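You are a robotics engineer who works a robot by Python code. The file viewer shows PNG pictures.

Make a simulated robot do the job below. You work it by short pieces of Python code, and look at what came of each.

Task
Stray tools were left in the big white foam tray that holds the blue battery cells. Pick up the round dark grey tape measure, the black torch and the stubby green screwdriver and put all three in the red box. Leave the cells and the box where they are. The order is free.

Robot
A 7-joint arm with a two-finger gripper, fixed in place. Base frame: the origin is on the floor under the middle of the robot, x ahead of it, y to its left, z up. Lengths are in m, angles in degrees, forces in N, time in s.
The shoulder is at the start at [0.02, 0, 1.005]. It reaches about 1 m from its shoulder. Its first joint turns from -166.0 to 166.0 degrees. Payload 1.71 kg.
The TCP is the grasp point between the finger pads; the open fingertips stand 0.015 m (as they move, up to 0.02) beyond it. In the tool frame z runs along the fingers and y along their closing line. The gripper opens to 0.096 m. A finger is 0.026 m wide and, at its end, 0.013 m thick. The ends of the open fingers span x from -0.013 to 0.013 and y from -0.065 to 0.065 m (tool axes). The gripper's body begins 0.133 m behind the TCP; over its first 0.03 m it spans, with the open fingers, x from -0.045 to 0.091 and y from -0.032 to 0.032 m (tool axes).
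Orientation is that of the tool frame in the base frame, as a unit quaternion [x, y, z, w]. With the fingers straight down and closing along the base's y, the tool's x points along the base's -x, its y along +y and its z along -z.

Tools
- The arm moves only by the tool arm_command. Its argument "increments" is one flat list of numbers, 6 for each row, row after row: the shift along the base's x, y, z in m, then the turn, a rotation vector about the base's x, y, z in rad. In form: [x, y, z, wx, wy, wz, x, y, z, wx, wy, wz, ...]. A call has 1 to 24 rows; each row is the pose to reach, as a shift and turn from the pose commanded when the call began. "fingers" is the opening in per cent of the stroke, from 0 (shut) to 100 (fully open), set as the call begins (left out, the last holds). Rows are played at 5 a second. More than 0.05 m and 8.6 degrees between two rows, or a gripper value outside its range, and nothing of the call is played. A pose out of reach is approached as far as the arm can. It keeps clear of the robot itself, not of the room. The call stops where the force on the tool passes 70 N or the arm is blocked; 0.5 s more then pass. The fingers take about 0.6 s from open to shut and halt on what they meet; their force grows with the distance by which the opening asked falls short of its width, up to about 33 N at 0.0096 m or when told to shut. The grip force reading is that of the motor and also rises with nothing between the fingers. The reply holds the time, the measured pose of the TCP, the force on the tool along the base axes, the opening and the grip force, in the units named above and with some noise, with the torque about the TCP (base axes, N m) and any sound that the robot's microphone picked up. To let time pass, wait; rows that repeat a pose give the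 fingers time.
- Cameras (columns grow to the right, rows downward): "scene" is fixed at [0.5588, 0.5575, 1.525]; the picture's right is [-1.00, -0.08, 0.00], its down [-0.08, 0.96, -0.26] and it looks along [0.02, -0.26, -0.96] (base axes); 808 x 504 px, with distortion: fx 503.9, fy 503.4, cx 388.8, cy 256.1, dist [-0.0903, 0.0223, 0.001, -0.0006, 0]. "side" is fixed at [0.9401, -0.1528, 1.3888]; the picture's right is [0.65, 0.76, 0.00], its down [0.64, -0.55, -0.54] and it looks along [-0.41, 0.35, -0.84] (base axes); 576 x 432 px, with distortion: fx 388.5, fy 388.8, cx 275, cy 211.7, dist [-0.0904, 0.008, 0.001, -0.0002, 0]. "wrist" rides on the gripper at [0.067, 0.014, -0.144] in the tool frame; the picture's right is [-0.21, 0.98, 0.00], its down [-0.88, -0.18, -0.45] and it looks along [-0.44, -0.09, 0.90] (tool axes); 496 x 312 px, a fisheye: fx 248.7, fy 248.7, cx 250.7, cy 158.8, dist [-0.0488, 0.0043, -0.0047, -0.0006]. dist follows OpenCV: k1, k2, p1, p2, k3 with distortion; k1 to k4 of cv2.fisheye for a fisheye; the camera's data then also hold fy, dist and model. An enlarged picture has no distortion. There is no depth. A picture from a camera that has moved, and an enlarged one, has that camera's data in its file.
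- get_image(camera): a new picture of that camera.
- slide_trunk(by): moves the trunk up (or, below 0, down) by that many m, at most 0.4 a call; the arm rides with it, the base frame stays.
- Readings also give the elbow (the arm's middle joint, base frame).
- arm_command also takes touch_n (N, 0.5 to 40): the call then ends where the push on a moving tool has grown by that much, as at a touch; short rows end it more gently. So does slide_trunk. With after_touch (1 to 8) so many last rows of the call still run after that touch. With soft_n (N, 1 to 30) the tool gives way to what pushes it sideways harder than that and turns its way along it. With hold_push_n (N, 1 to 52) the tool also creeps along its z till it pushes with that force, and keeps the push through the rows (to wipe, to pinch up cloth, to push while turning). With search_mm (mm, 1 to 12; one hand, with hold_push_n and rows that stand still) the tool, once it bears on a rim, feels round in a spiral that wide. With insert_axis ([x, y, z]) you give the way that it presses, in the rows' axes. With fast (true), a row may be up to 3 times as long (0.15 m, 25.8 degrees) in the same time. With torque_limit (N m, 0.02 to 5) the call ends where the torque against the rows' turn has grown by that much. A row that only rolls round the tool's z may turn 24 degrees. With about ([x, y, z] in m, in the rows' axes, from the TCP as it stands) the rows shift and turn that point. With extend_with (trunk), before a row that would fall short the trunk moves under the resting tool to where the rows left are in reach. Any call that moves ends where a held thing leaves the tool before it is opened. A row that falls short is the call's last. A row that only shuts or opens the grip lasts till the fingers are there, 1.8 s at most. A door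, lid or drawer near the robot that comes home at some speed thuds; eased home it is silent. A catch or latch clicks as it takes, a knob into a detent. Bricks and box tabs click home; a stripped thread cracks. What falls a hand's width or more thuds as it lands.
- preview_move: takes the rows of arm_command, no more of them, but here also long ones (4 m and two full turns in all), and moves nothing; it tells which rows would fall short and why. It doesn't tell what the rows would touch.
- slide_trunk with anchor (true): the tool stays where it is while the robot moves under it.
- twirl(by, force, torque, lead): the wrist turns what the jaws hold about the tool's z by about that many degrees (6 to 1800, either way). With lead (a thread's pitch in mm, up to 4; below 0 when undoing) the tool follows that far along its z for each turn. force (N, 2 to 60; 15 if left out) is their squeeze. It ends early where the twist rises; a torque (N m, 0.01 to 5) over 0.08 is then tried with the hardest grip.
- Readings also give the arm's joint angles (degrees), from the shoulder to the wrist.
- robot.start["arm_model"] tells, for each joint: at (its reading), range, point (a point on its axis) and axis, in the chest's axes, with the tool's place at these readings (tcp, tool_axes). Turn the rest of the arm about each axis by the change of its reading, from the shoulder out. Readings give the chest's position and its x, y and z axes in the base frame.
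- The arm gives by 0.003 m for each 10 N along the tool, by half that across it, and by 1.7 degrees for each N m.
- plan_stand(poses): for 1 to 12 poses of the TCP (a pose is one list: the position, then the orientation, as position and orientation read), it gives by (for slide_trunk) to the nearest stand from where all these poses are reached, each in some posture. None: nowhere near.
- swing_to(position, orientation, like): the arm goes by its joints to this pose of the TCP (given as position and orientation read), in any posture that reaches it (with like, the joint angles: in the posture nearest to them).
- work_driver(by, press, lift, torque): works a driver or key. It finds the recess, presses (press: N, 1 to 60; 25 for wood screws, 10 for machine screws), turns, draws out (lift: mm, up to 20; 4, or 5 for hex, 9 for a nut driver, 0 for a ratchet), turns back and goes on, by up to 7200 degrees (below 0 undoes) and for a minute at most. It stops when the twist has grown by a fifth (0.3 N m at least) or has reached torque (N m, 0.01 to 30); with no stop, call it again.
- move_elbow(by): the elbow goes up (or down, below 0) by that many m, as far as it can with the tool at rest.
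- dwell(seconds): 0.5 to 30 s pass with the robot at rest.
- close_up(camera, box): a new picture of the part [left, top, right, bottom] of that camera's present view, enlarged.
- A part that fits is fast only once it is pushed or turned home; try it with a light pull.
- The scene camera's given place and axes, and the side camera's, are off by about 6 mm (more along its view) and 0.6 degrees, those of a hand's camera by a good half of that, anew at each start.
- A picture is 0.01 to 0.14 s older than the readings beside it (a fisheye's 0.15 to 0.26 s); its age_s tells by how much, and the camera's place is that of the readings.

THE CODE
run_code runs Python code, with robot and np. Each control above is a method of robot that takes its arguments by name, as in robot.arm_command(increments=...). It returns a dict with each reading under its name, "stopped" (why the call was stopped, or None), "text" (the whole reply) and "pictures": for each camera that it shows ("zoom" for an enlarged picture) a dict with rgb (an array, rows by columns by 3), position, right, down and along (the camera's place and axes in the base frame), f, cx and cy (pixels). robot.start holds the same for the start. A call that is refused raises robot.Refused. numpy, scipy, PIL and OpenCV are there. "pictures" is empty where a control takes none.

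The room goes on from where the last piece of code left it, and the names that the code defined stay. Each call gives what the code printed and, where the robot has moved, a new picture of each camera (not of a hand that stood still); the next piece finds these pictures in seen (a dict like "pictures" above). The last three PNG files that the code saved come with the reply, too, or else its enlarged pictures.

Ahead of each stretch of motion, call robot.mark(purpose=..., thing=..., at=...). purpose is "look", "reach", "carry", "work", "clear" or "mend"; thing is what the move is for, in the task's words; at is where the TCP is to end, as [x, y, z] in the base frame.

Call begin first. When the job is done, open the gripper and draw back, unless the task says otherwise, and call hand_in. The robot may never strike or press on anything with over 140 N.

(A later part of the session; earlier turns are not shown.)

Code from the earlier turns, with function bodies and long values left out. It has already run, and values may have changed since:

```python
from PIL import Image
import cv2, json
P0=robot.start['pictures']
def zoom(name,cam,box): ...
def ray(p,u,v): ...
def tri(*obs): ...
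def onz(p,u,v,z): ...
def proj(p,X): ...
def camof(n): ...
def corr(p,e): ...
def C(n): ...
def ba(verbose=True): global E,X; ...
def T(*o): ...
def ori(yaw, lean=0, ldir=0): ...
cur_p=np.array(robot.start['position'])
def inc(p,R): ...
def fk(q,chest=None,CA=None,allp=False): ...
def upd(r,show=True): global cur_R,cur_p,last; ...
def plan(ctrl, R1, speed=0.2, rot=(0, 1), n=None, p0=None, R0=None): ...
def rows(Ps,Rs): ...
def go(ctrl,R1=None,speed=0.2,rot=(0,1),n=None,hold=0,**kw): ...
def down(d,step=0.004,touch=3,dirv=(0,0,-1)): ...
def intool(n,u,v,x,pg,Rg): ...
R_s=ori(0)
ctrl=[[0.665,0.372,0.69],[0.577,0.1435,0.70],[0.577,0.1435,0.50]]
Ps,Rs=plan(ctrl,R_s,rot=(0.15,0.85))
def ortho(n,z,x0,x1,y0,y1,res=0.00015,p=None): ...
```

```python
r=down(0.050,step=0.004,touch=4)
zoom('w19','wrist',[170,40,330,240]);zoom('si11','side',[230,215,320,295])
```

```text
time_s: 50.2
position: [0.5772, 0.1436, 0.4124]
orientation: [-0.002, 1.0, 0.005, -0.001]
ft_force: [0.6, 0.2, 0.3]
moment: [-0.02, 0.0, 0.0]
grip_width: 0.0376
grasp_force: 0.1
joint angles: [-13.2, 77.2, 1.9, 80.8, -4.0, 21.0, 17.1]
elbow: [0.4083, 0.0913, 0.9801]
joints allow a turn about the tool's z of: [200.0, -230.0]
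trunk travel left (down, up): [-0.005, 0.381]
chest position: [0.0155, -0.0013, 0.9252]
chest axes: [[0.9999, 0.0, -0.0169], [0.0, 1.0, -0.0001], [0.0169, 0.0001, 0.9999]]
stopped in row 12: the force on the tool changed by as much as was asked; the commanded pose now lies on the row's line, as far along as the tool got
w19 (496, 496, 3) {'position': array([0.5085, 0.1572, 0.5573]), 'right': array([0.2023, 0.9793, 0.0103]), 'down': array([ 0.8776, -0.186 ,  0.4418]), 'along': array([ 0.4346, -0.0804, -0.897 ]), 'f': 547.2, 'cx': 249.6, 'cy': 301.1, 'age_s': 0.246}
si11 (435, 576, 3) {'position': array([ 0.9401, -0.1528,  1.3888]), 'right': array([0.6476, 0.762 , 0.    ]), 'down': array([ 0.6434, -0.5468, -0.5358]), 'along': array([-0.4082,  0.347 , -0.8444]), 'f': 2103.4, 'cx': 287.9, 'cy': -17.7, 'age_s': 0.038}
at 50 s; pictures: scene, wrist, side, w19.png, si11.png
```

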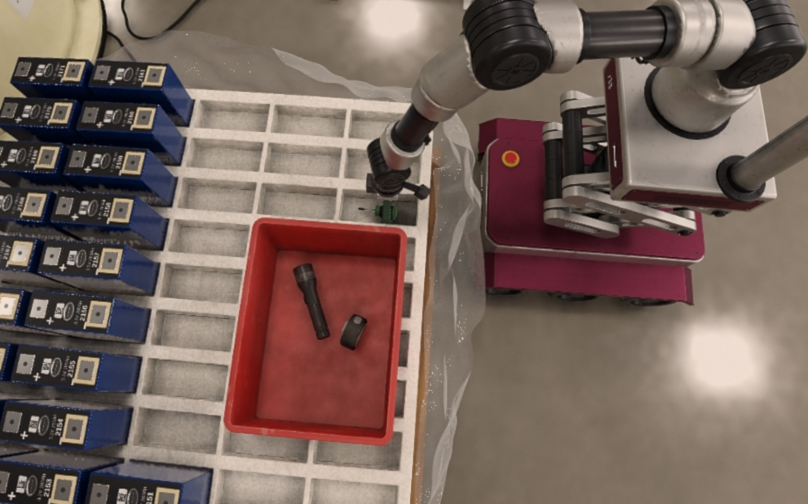

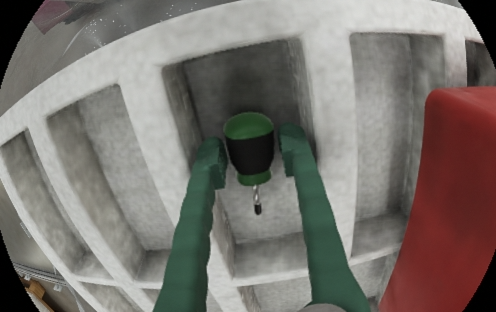

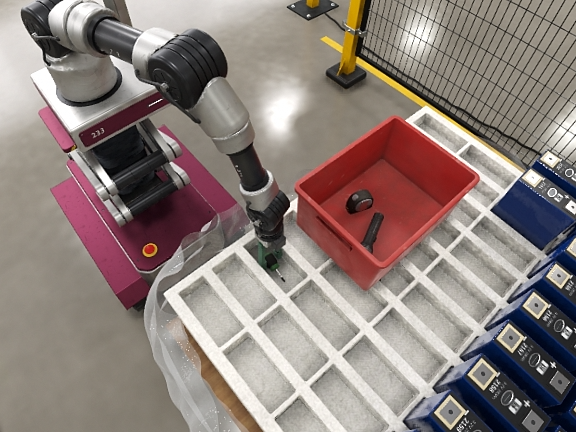

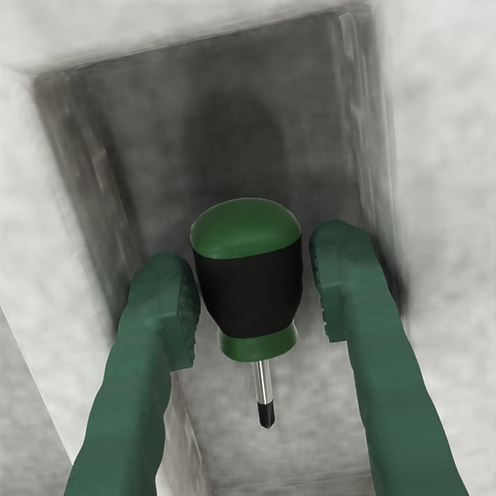

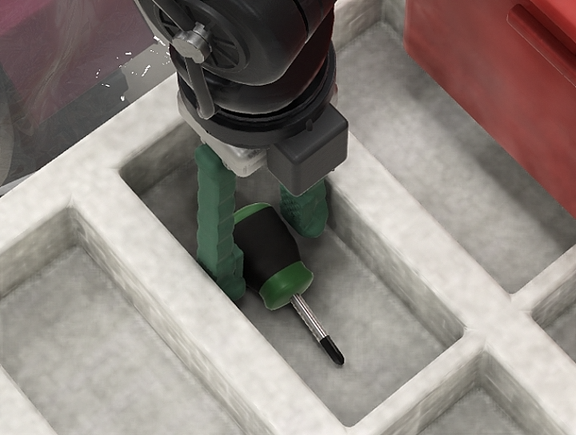

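```python
for nm,uv,z in[('h L rear',(191,240),.399),('h R rear',(301,230),.399),('h L',(198,285),.3975),('h R',(303,275),.3975),('fL in',(193,275),cur_p[2]-.012),('fR in',(309,245),cur_p[2]-.012),('fL out',(131,280),cur_p[2]-.016),('fR out',(367,235),cur_p[2]-.016),('wall L',(35,80),.428),('wall R',(372,10),.428)]:
    print(nm,onz(C('w19'),*uv,z))
im=ortho('w19',.398,.535,.625,.095,.195,res=0.00011)
Image.fromarray(np.clip((im/255.)**0.6*255,0,255).astype(np.uint8)).save('o1.png')
```

```text
h L rear [0.5604 0.1288 0.399 ]
h R rear [0.564  0.1631 0.399 ]
h L [0.5766 0.127  0.3975]
h R [0.5799 0.1615 0.3975]
fL in [0.5716 0.1268 0.4004]
fR in [0.5689 0.1648 0.4004]
fL out [0.5709 0.1056 0.3964]
fR out [0.5708 0.1836 0.3964]
wall L [0.5065 0.1086 0.428 ]
wall R [0.5074 0.1847 0.428 ]
at 50 s; pictures: o1.png
```

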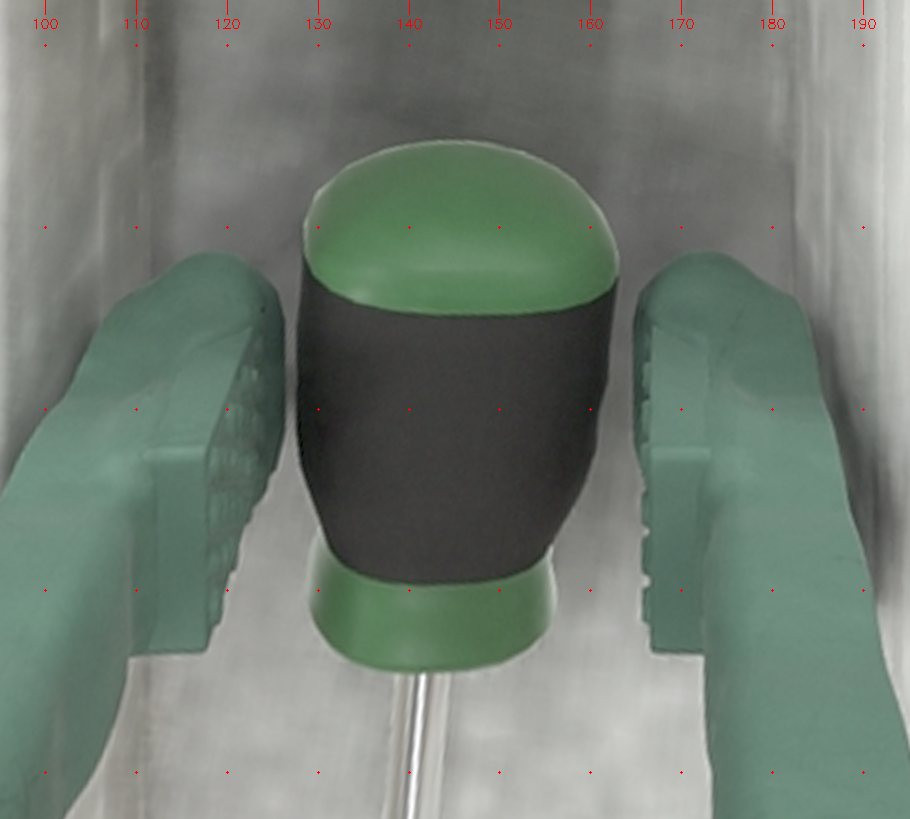

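```python
r=down(0.010,step=0.0025,touch=6)
zoom('w20','wrist',[170,40,330,240]);zoom('si12','side',[230,215,320,295])
```

```text
time_s: 51.3
position: [0.5771, 0.1438, 0.4031]
orientation: [-0.002, 1.0, 0.005, -0.001]
ft_force: [-0.6, -0.3, -0.6]
moment: [0.01, 0.01, -0.03]
grip_width: 0.0376
grasp_force: 0.1
joint angles: [-13.2, 78.6, 1.9, 79.5, -4.0, 21.0, 17.0]
elbow: [0.4132, 0.0918, 0.97]
joints allow a turn about the tool's z of: [200.0, -230.0]
trunk travel left (down, up): [-0.005, 0.381]
chest position: [0.0155, -0.0013, 0.9252]
chest axes: [[0.9999, 0.0, -0.0168], [0.0, 1.0, -0.0001], [0.0168, 0.0001, 0.9999]]
w20 (496, 496, 3) {'position': array([0.5104, 0.1562, 0.5474]), 'right': array([0.1989, 0.98  , 0.0097]), 'down': array([ 0.8788, -0.1827,  0.4408]), 'along': array([ 0.4337, -0.0791, -0.8975]), 'f': 547.2, 'cx': 249.6, 'cy': 301.1, 'age_s': 0.242}
si12 (435, 576, 3) {'position': array([ 0.9401, -0.1528,  1.3888]), 'right': array([0.6476, 0.762 , 0.    ]), 'down': array([ 0.6434, -0.5468, -0.5358]), 'along': array([-0.4082,  0.347 , -0.8444]), 'f': 2103.4, 'cx': 287.9, 'cy': -17.7, 'age_s': 0.034}
at 51 s; pictures: scene, wrist, side, w20.png, si12.png
```

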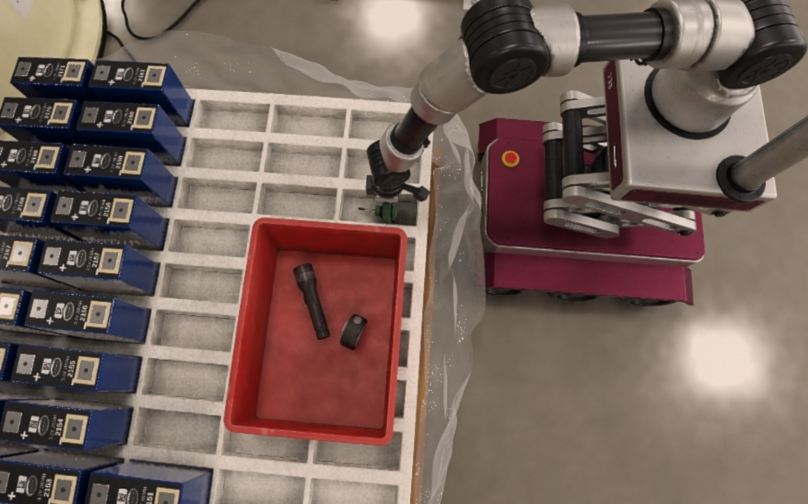

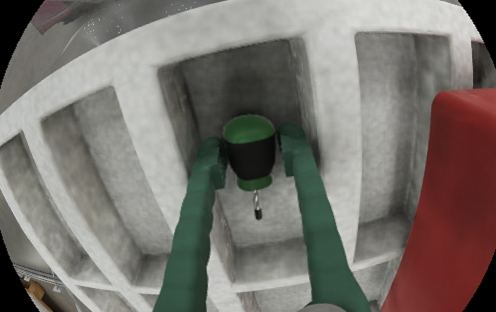

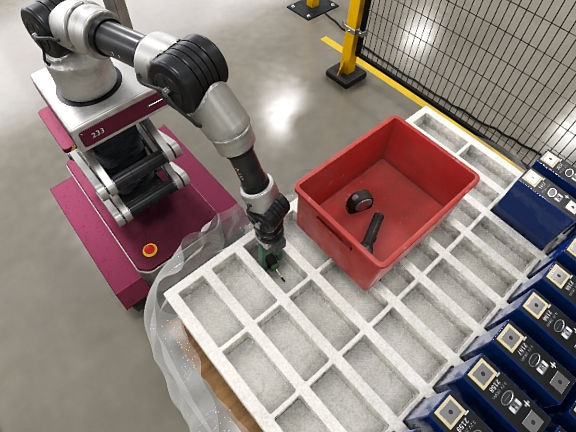

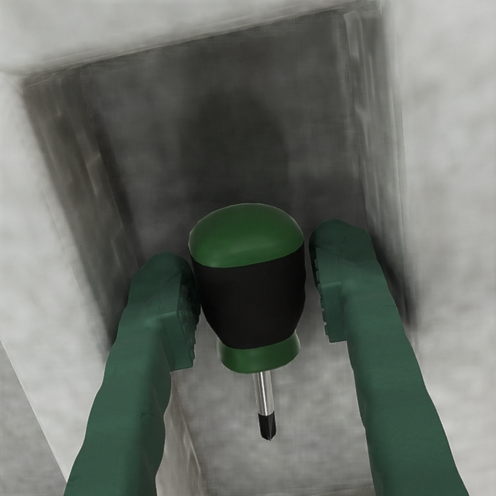

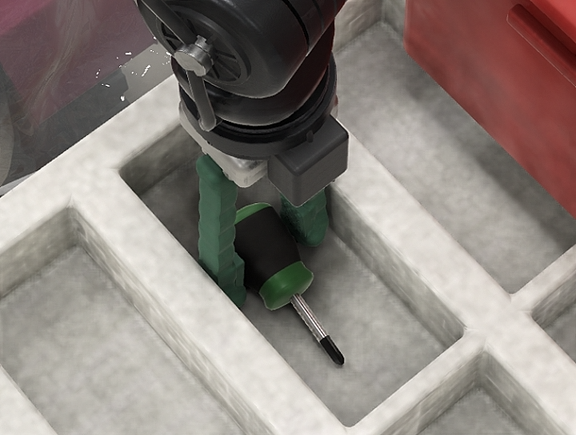

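```python
r=down(0.003,step=0.0015,touch=3)
upd(robot.arm_command(increments=[0]*12,fingers=27))
zoom('w21','wrist',[170,40,330,240])
if 0.029<last['grip_width']<0.036:
    robot.mark(purpose='carry',thing='stubby green screwdriver',at=[0.63,0.34,0.456])
    r=go([cur_p+[0,0,0.055]],speed=0.06)
    zoom('w22','wrist',[170,40,330,240]);zoom('si13','side',[230,215,320,295])
```

```text
time_s: 52.1
position: [0.5765, 0.1426, 0.3999]
orientation: [-0.002, 1.0, 0.005, -0.001]
ft_force: [-0.8, 0.7, 0.3]
moment: [-0.01, 0.02, -0.02]
grip_width: 0.0376
grasp_force: 0.0
joint angles: [-13.2, 78.9, 1.8, 79.3, -4.0, 20.9, 17.0]
elbow: [0.4123, 0.093, 0.9668]
joints allow a turn about the tool's z of: [200.0, -230.0]
trunk travel left (down, up): [-0.005, 0.381]
chest position: [0.0154, -0.0014, 0.9252]
chest axes: [[0.9999, 0.0, -0.0167], [0.0, 1.0, 0.0], [0.0167, 0.0, 0.9999]]
time_s: 53.1
position: [0.5765, 0.1424, 0.4]
orientation: [-0.002, 1.0, 0.004, -0.002]
ft_force: [0.5, 0.0, 0.6]
mean force: [-0.41, -0.37, 0.63]
moment: [-0.02, -0.01, 0.01]
grip_width: 0.0344
grasp_force: 19.6
joint angles: [-13.2, 78.9, 1.8, 79.2, -4.0, 21.2, 17.0]
elbow: [0.4121, 0.0926, 0.9635]
joints allow a turn about the tool's z of: [200.0, -230.0]
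trunk travel left (down, up): [-0.005, 0.381]
chest position: [0.0153, -0.0014, 0.9252]
chest axes: [[0.9999, 0.0, -0.0167], [0.0, 1.0, 0.0], [0.0167, 0.0, 0.9999]]
w21 (496, 496, 3) {'position': array([0.5093, 0.1555, 0.5447]), 'right': array([0.2014, 0.9795, 0.0086]), 'down': array([ 0.8793, -0.1847,  0.4391]), 'along': array([ 0.4317, -0.0808, -0.8984]), 'f': 547.2, 'cx': 249.6, 'cy': 301.1, 'age_s': 0.234}
rows 6
time_s: 54.8
position: [0.5764, 0.1408, 0.4541]
orientation: [-0.002, 1.0, 0.004, -0.002]
ft_force: [0.2, -0.2, -1.4]
moment: [0.01, 0.0, 0.04]
grip_width: 0.034
grasp_force: 19.4
joint angles: [-13.1, 71.7, 1.9, 85.0, -3.8, 22.6, 17.0]
elbow: [0.4034, 0.0908, 1.0135]
joints allow a turn about the tool's z of: [200.0, -230.0]
trunk travel left (down, up): [-0.005, 0.381]
chest position: [0.0154, -0.0013, 0.9252]
chest axes: [[0.9999, 0.0, -0.0168], [0.0, 1.0, -0.0001], [0.0168, 0.0001, 0.9999]]
w22 (496, 496, 3) {'position': array([0.5087, 0.156 , 0.5977]), 'right': array([0.2007, 0.9796, 0.0089]), 'down': array([ 0.8801, -0.1843,  0.4375]), 'along': array([ 0.4303, -0.08  , -0.8991]), 'f': 547.2, 'cx': 249.6, 'cy': 301.1, 'age_s': 0.244}
si13 (435, 576, 3) {'position': array([ 0.9401, -0.1528,  1.3888]), 'right': array([0.6476, 0.762 , 0.    ]), 'down': array([ 0.6434, -0.5468, -0.5358]), 'along': array([-0.4082,  0.347 , -0.8444]), 'f': 2103.4, 'cx': 287.9, 'cy': -17.7, 'age_s': 0.036}
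at 55 s; pictures: scene, wrist, side, w21.png, w22.png, si13.png
```

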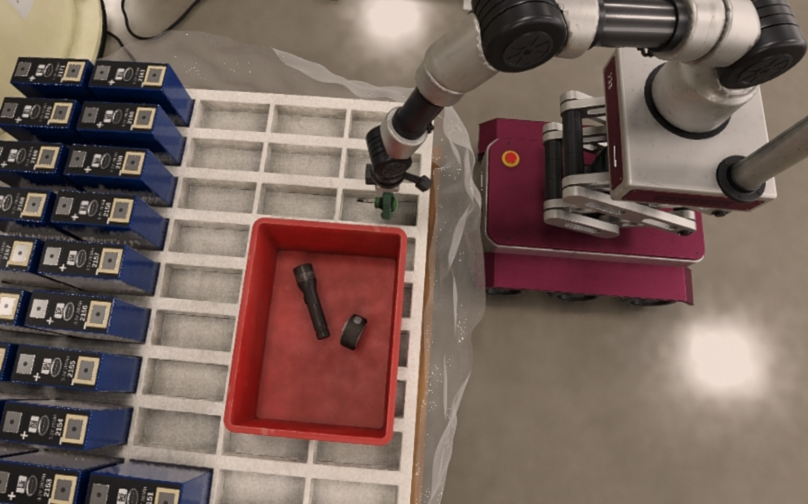

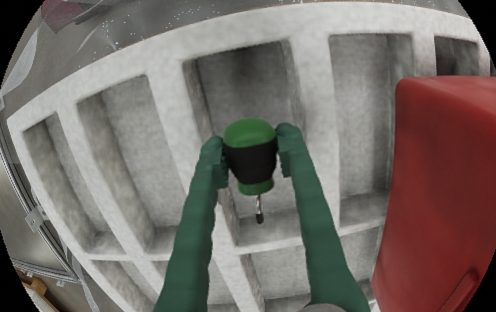

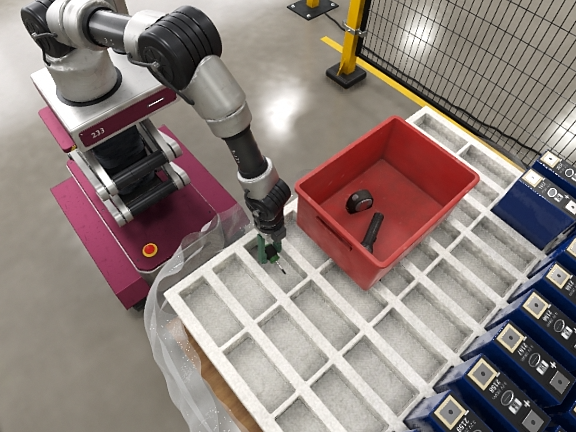

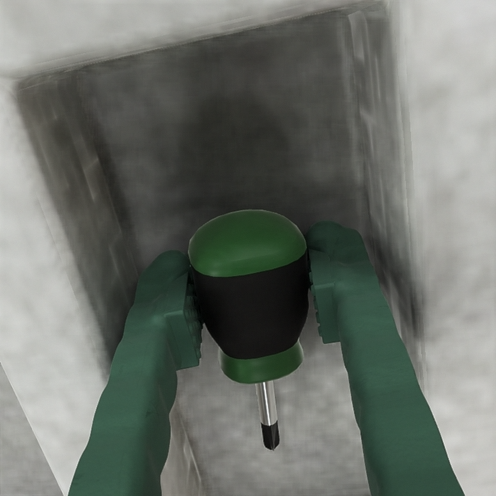

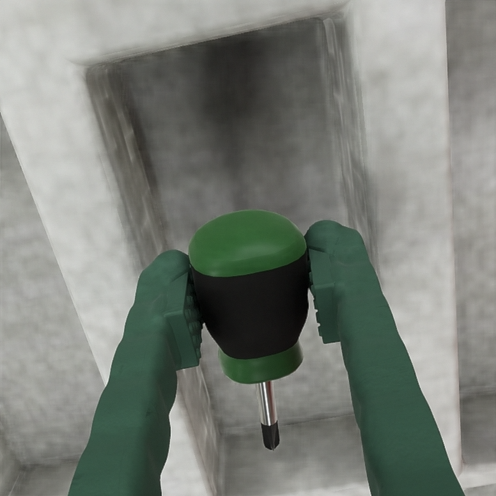

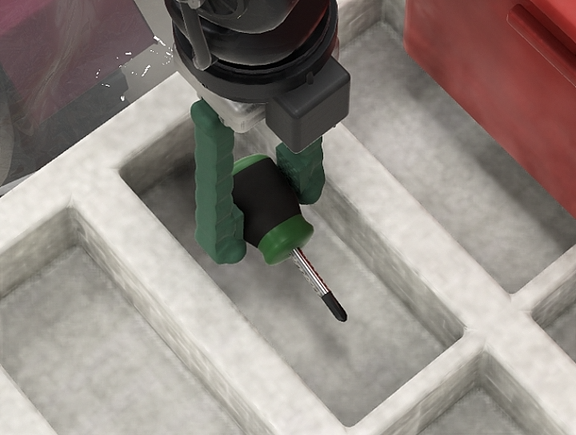

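```python
R_sp=ori(-60);put=np.array([0.63,0.35,0.475])
pv=robot.preview_move(increments=rows([put-[0,0,0.03]],[R_sp]))['text'];print(pv)
ctrl=[[0.577,0.142,0.69],[put[0],put[1],0.69],put]
Ps,Rs=plan(ctrl,R_sp,speed=0.17,rot=(0.25,0.65))
ok=pv.startswith('every')
for p,R in zip(Ps,Rs):
    M=R.as_matrix();ys=[(p+M@v)[1] for v in([-.07,0,0],[.028,0,0],[0,.04,0],[0,-.04,0])]
    over=min(ys)<0.275 and max(ys)>0.24
    print(p,round(min(ys),3),round(max(ys),3),over)
    if over and p[2]<0.655: ok=False
if ok:
    robot.mark(purpose='carry',thing='stubby green screwdriver',at=[0.63,0.35,0.454])
    r=go(ctrl,R_sp,speed=0.17,rot=(0.25,0.65))
```

```text
every row is in reach
[0.5764 0.1408 0.4589] 0.101 0.181 False
[0.5765 0.141  0.4719] 0.101 0.181 False
[0.5767 0.1418 0.4928] 0.102 0.182 False
[0.5771 0.1433 0.517 ] 0.103 0.183 False
[0.5777 0.1456 0.5411] 0.106 0.186 False
[0.5786 0.1491 0.565 ] 0.109 0.189 False
[0.5799 0.1538 0.5887] 0.114 0.194 False
[0.5816 0.1604 0.612 ] 0.12 0.2 False
[0.5839 0.1692 0.6344] 0.13 0.209 False
[0.587  0.1812 0.6551] 0.143 0.22 False
[0.5911 0.1973 0.6727] 0.161 0.234 False
[0.5962 0.2175 0.6848] 0.18 0.251 True
[0.6021 0.2403 0.6898] 0.195 0.271 True
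[0.608  0.2637 0.6883] 0.212 0.291 True
[0.6136 0.2857 0.6802] 0.229 0.309 True
[0.6184 0.3043 0.6656] 0.244 0.328 True
[0.622  0.3186 0.6464] 0.258 0.343 True
[0.6247 0.329  0.6248] 0.268 0.353 True
[0.6266 0.3365 0.6018] 0.276 0.361 False
[0.6279 0.3419 0.5783] 0.281 0.366 False
[0.6289 0.3456 0.5544] 0.285 0.37 False
[0.6295 0.348  0.5303] 0.287 0.372 False
[0.6299 0.3494 0.5061] 0.289 0.374 False
[0.63   0.3499 0.4888] 0.289 0.374 False
[0.63   0.35   0.4785] 0.289 0.374 False
[0.63  0.35  0.475] 0.289 0.374 False
at 55 s; pictures: scene, wrist, side
```

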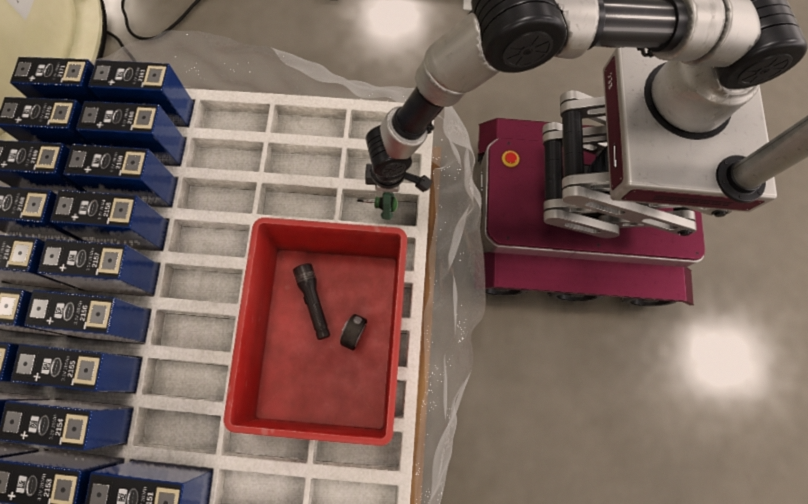

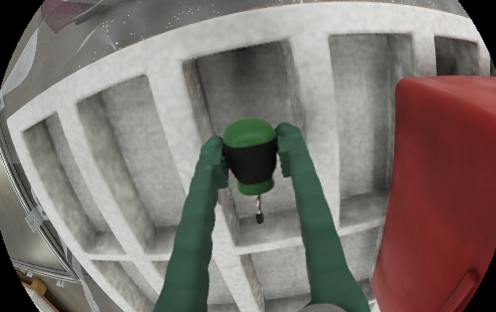

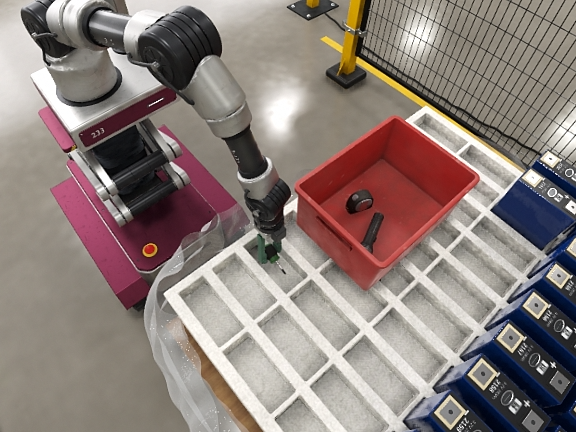

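```python
ctrl=[[0.577,0.142,0.695],[0.632,0.36,0.705],[0.632,0.36,0.56],put]
Ps,Rs=plan(ctrl,R_sp,n=23,rot=(0.25,0.75))
ok=True
for p,R in zip(Ps,Rs):
    M=R.as_matrix();ys=[(p+M@v)[1] for v in([-.07,0,0],[.028,0,0],[0,.04,0],[0,-.04,0])]
    over=min(ys)<0.28 and max(ys)>0.24
    if over and p[2]<0.66: ok=False;print(p)
print(ok)
if ok:
    robot.mark(purpose='carry',thing='stubby green screwdriver',at=[0.63,0.35,0.454])
    r=go(ctrl,R_sp,n=23,rot=(0.25,0.75))
    if r['stopped'] is None and np.linalg.norm(r['ft_force'])<3.5:
        r=down(0.028,step=0.0035,touch=3)
```

```text
True
rows 23
time_s: 60.0
position: [0.6298, 0.3519, 0.476]
orientation: [0.502, 0.865, -0.002, 0.001]
ft_force: [-0.2, -1.2, -1.1]
moment: [-0.02, 0.05, -0.01]
grip_width: 0.034
grasp_force: 19.9
joint angles: [-34.7, 85.6, -11.7, 42.8, 13.9, 51.9, 85.4]
elbow: [0.36, 0.2239, 0.9182]
joints allow a turn about the tool's z of: [90.0, -270.0]
trunk travel left (down, up): [-0.005, 0.381]
chest position: [0.0154, -0.0013, 0.9252]
chest axes: [[0.9999, 0.0, -0.0167], [0.0, 1.0, -0.0001], [0.0167, 0.0001, 0.9999]]
time_s: 62.1
position: [0.6284, 0.3528, 0.4543]
orientation: [0.502, 0.865, -0.003, 0.001]
ft_force: [0.3, 0.1, 0.1]
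moment: [-0.01, -0.01, 0.02]
grip_width: 0.034
grasp_force: 20.3
joint angles: [-34.4, 89.0, -11.8, 38.9, 13.8, 52.4, 85.9]
elbow: [0.3558, 0.2205, 0.8931]
joints allow a turn about the tool's z of: [90.0, -270.0]
trunk travel left (down, up): [-0.005, 0.381]
chest position: [0.0154, -0.0013, 0.9252]
chest axes: [[0.9999, 0.0, -0.0167], [0.0, 1.0, -0.0001], [0.0167, 0.0001, 0.9999]]
stopped in row 8: the force on the tool changed by as much as was asked; the commanded pose now lies on the row's line, as far along as the tool got
at 62 s; pictures: scene, wrist, side
```

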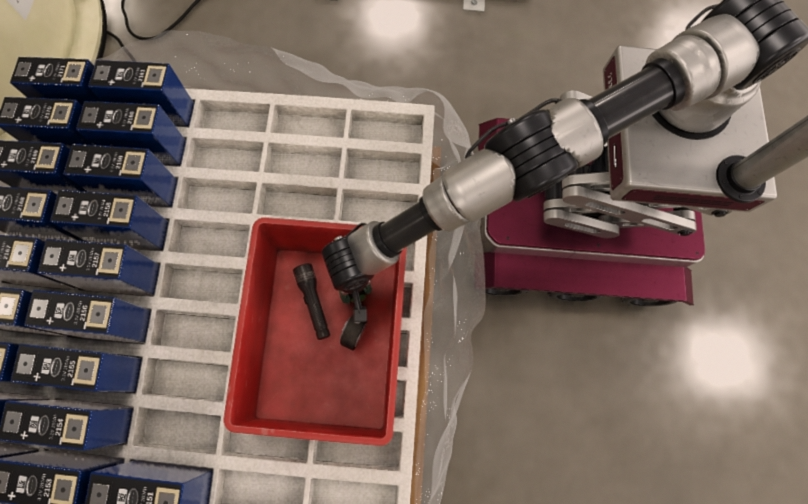

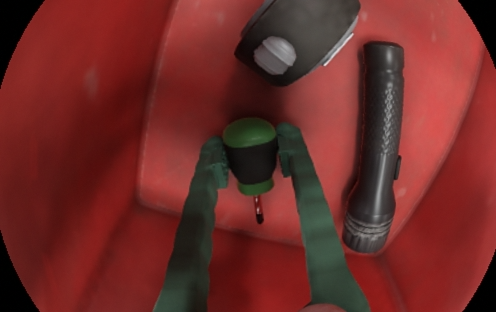

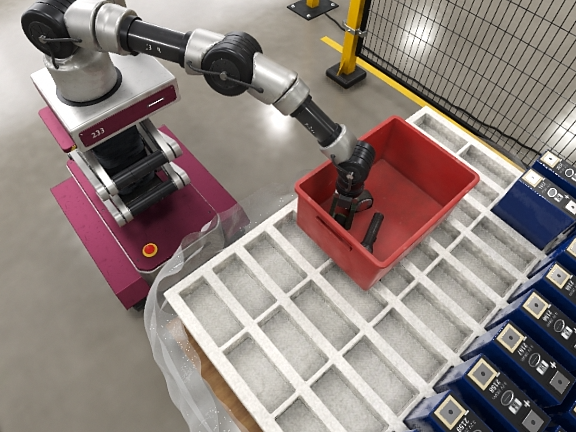

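```python
end=[0.56,0.22,0.76]
robot.mark(purpose='clear',thing='stubby green screwdriver',at=end)
upd(robot.arm_command(increments=[0]*6,fingers=62))
r=go([[cur_p[0],cur_p[1],0.60],[cur_p[0],cur_p[1],0.73],end],speed=0.18)
zoom('sc10','scene',[200,85,450,455]);zoom('si14','side',[280,105,495,300])
new=robot.get_image(camera='scene')['pictures']['scene']['rgb']
d=np.abs(new.astype(int)-P0['scene']['rgb'].astype(int)).max(2)
Image.fromarray(np.clip(d*3,0,255).astype(np.uint8)).save('diff.png')
```

```text
time_s: 62.6
position: [0.6295, 0.3524, 0.4544]
orientation: [0.502, 0.865, -0.004, 0.001]
ft_force: [0.0, -0.6, 0.4]
mean force: [-0.04, -0.14, -0.04]
moment: [0.04, -0.01, 0.01]
grip_width: 0.0594
grasp_force: 0.0
joint angles: [-34.3, 89.4, -11.8, 38.0, 13.8, 53.1, 86.0]
elbow: [0.3573, 0.2222, 0.8914]
joints allow a turn about the tool's z of: [90.0, -270.0]
trunk travel left (down, up): [-0.005, 0.381]
chest position: [0.0154, -0.0014, 0.9252]
chest axes: [[0.9999, 0.0, -0.0168], [0.0, 1.0, 0.0], [0.0168, 0.0, 0.9999]]
rows 14
time_s: 66.5
position: [0.561, 0.221, 0.7598]
orientation: [0.501, 0.865, -0.002, 0.001]
ft_force: [0.0, -0.8, 0.6]
moment: [0.01, 0.03, -0.01]
grip_width: 0.0594
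grasp_force: 0.2
joint angles: [-32.0, 40.1, -13.8, 90.4, 10.9, 50.0, 74.7]
elbow: [0.2697, 0.1453, 1.2099]
joints allow a turn about the tool's z of: [130.0, -290.0]
trunk travel left (down, up): [-0.005, 0.381]
chest position: [0.0154, -0.0013, 0.9252]
chest axes: [[0.9999, 0.0, -0.0167], [0.0, 1.0, -0.0001], [0.0167, 0.0001, 0.9999]]
sc10 (507, 808, 3) {'position': array([0.5588, 0.5575, 1.525 ]), 'right': array([-0.9967, -0.0806,  0.    ]), 'down': array([-0.0777,  0.9617, -0.2628]), 'along': array([ 0.0212, -0.2619, -0.9648]), 'f': 672.8, 'cx': 491.6, 'cy': 234.1, 'age_s': 0.027}
si14 (435, 576, 3) {'position': array([ 0.9401, -0.1528,  1.3888]), 'right': array([0.6476, 0.762 , 0.    ]), 'down': array([ 0.6434, -0.5468, -0.5358]), 'along': array([-0.4082,  0.347 , -0.8444]), 'f': 835.9, 'cx': 36.4, 'cy': 238.7, 'age_s': 0.02}
at 66 s; pictures: scene, wrist, side, sc10.png, si14.png, diff.png
```

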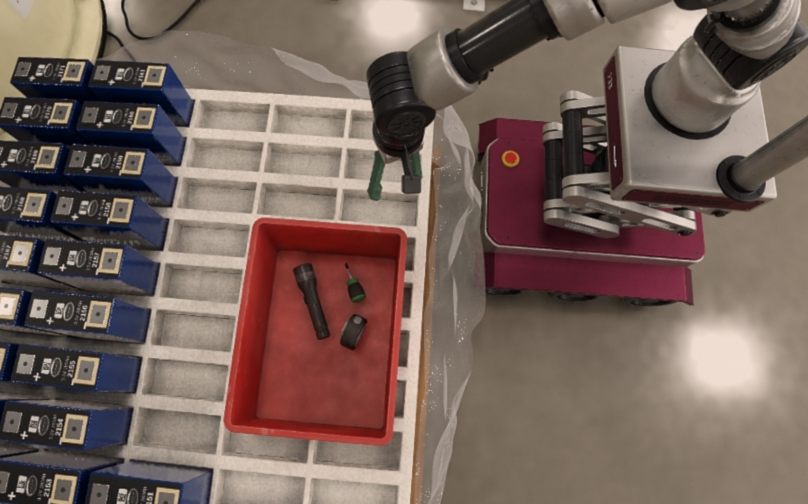

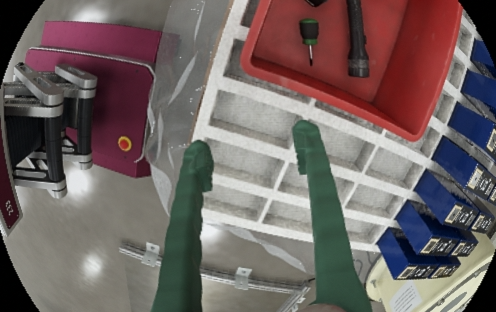

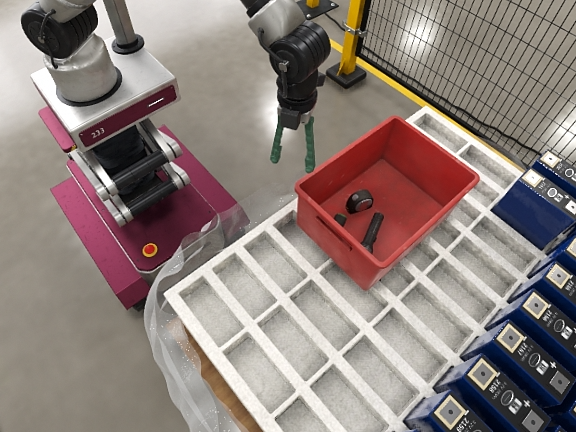

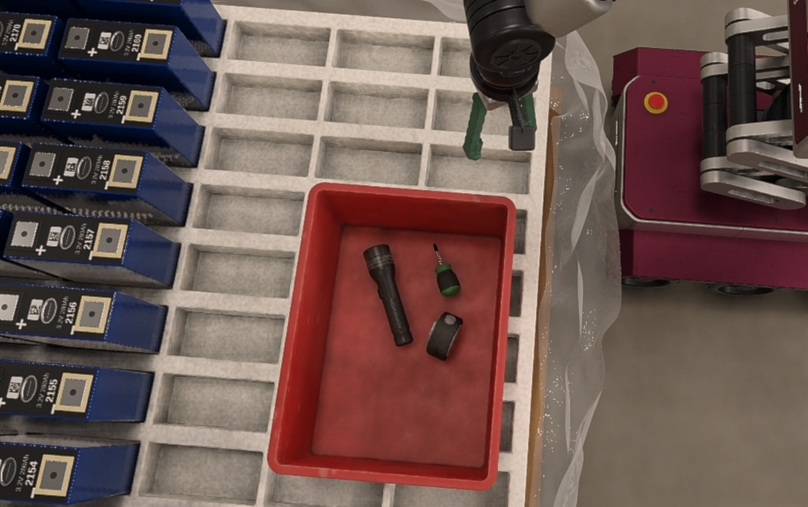

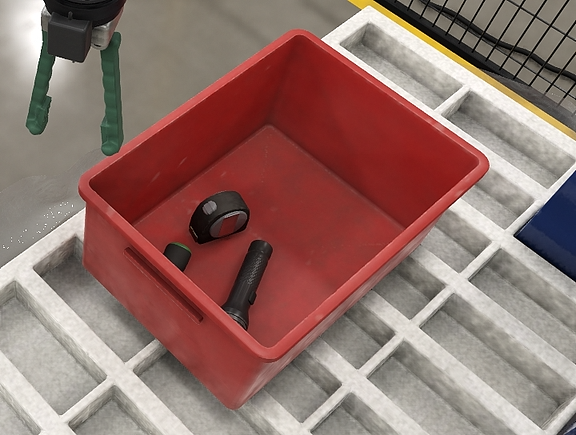

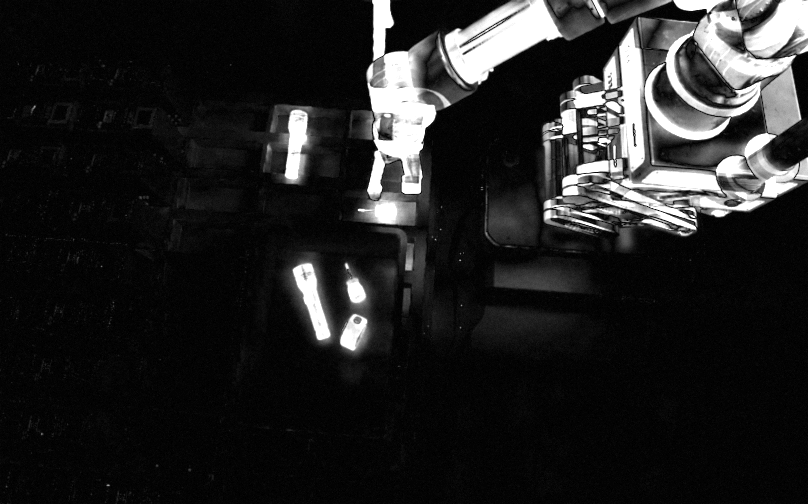

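Request:
hand_in()

```text
Handed in.
```

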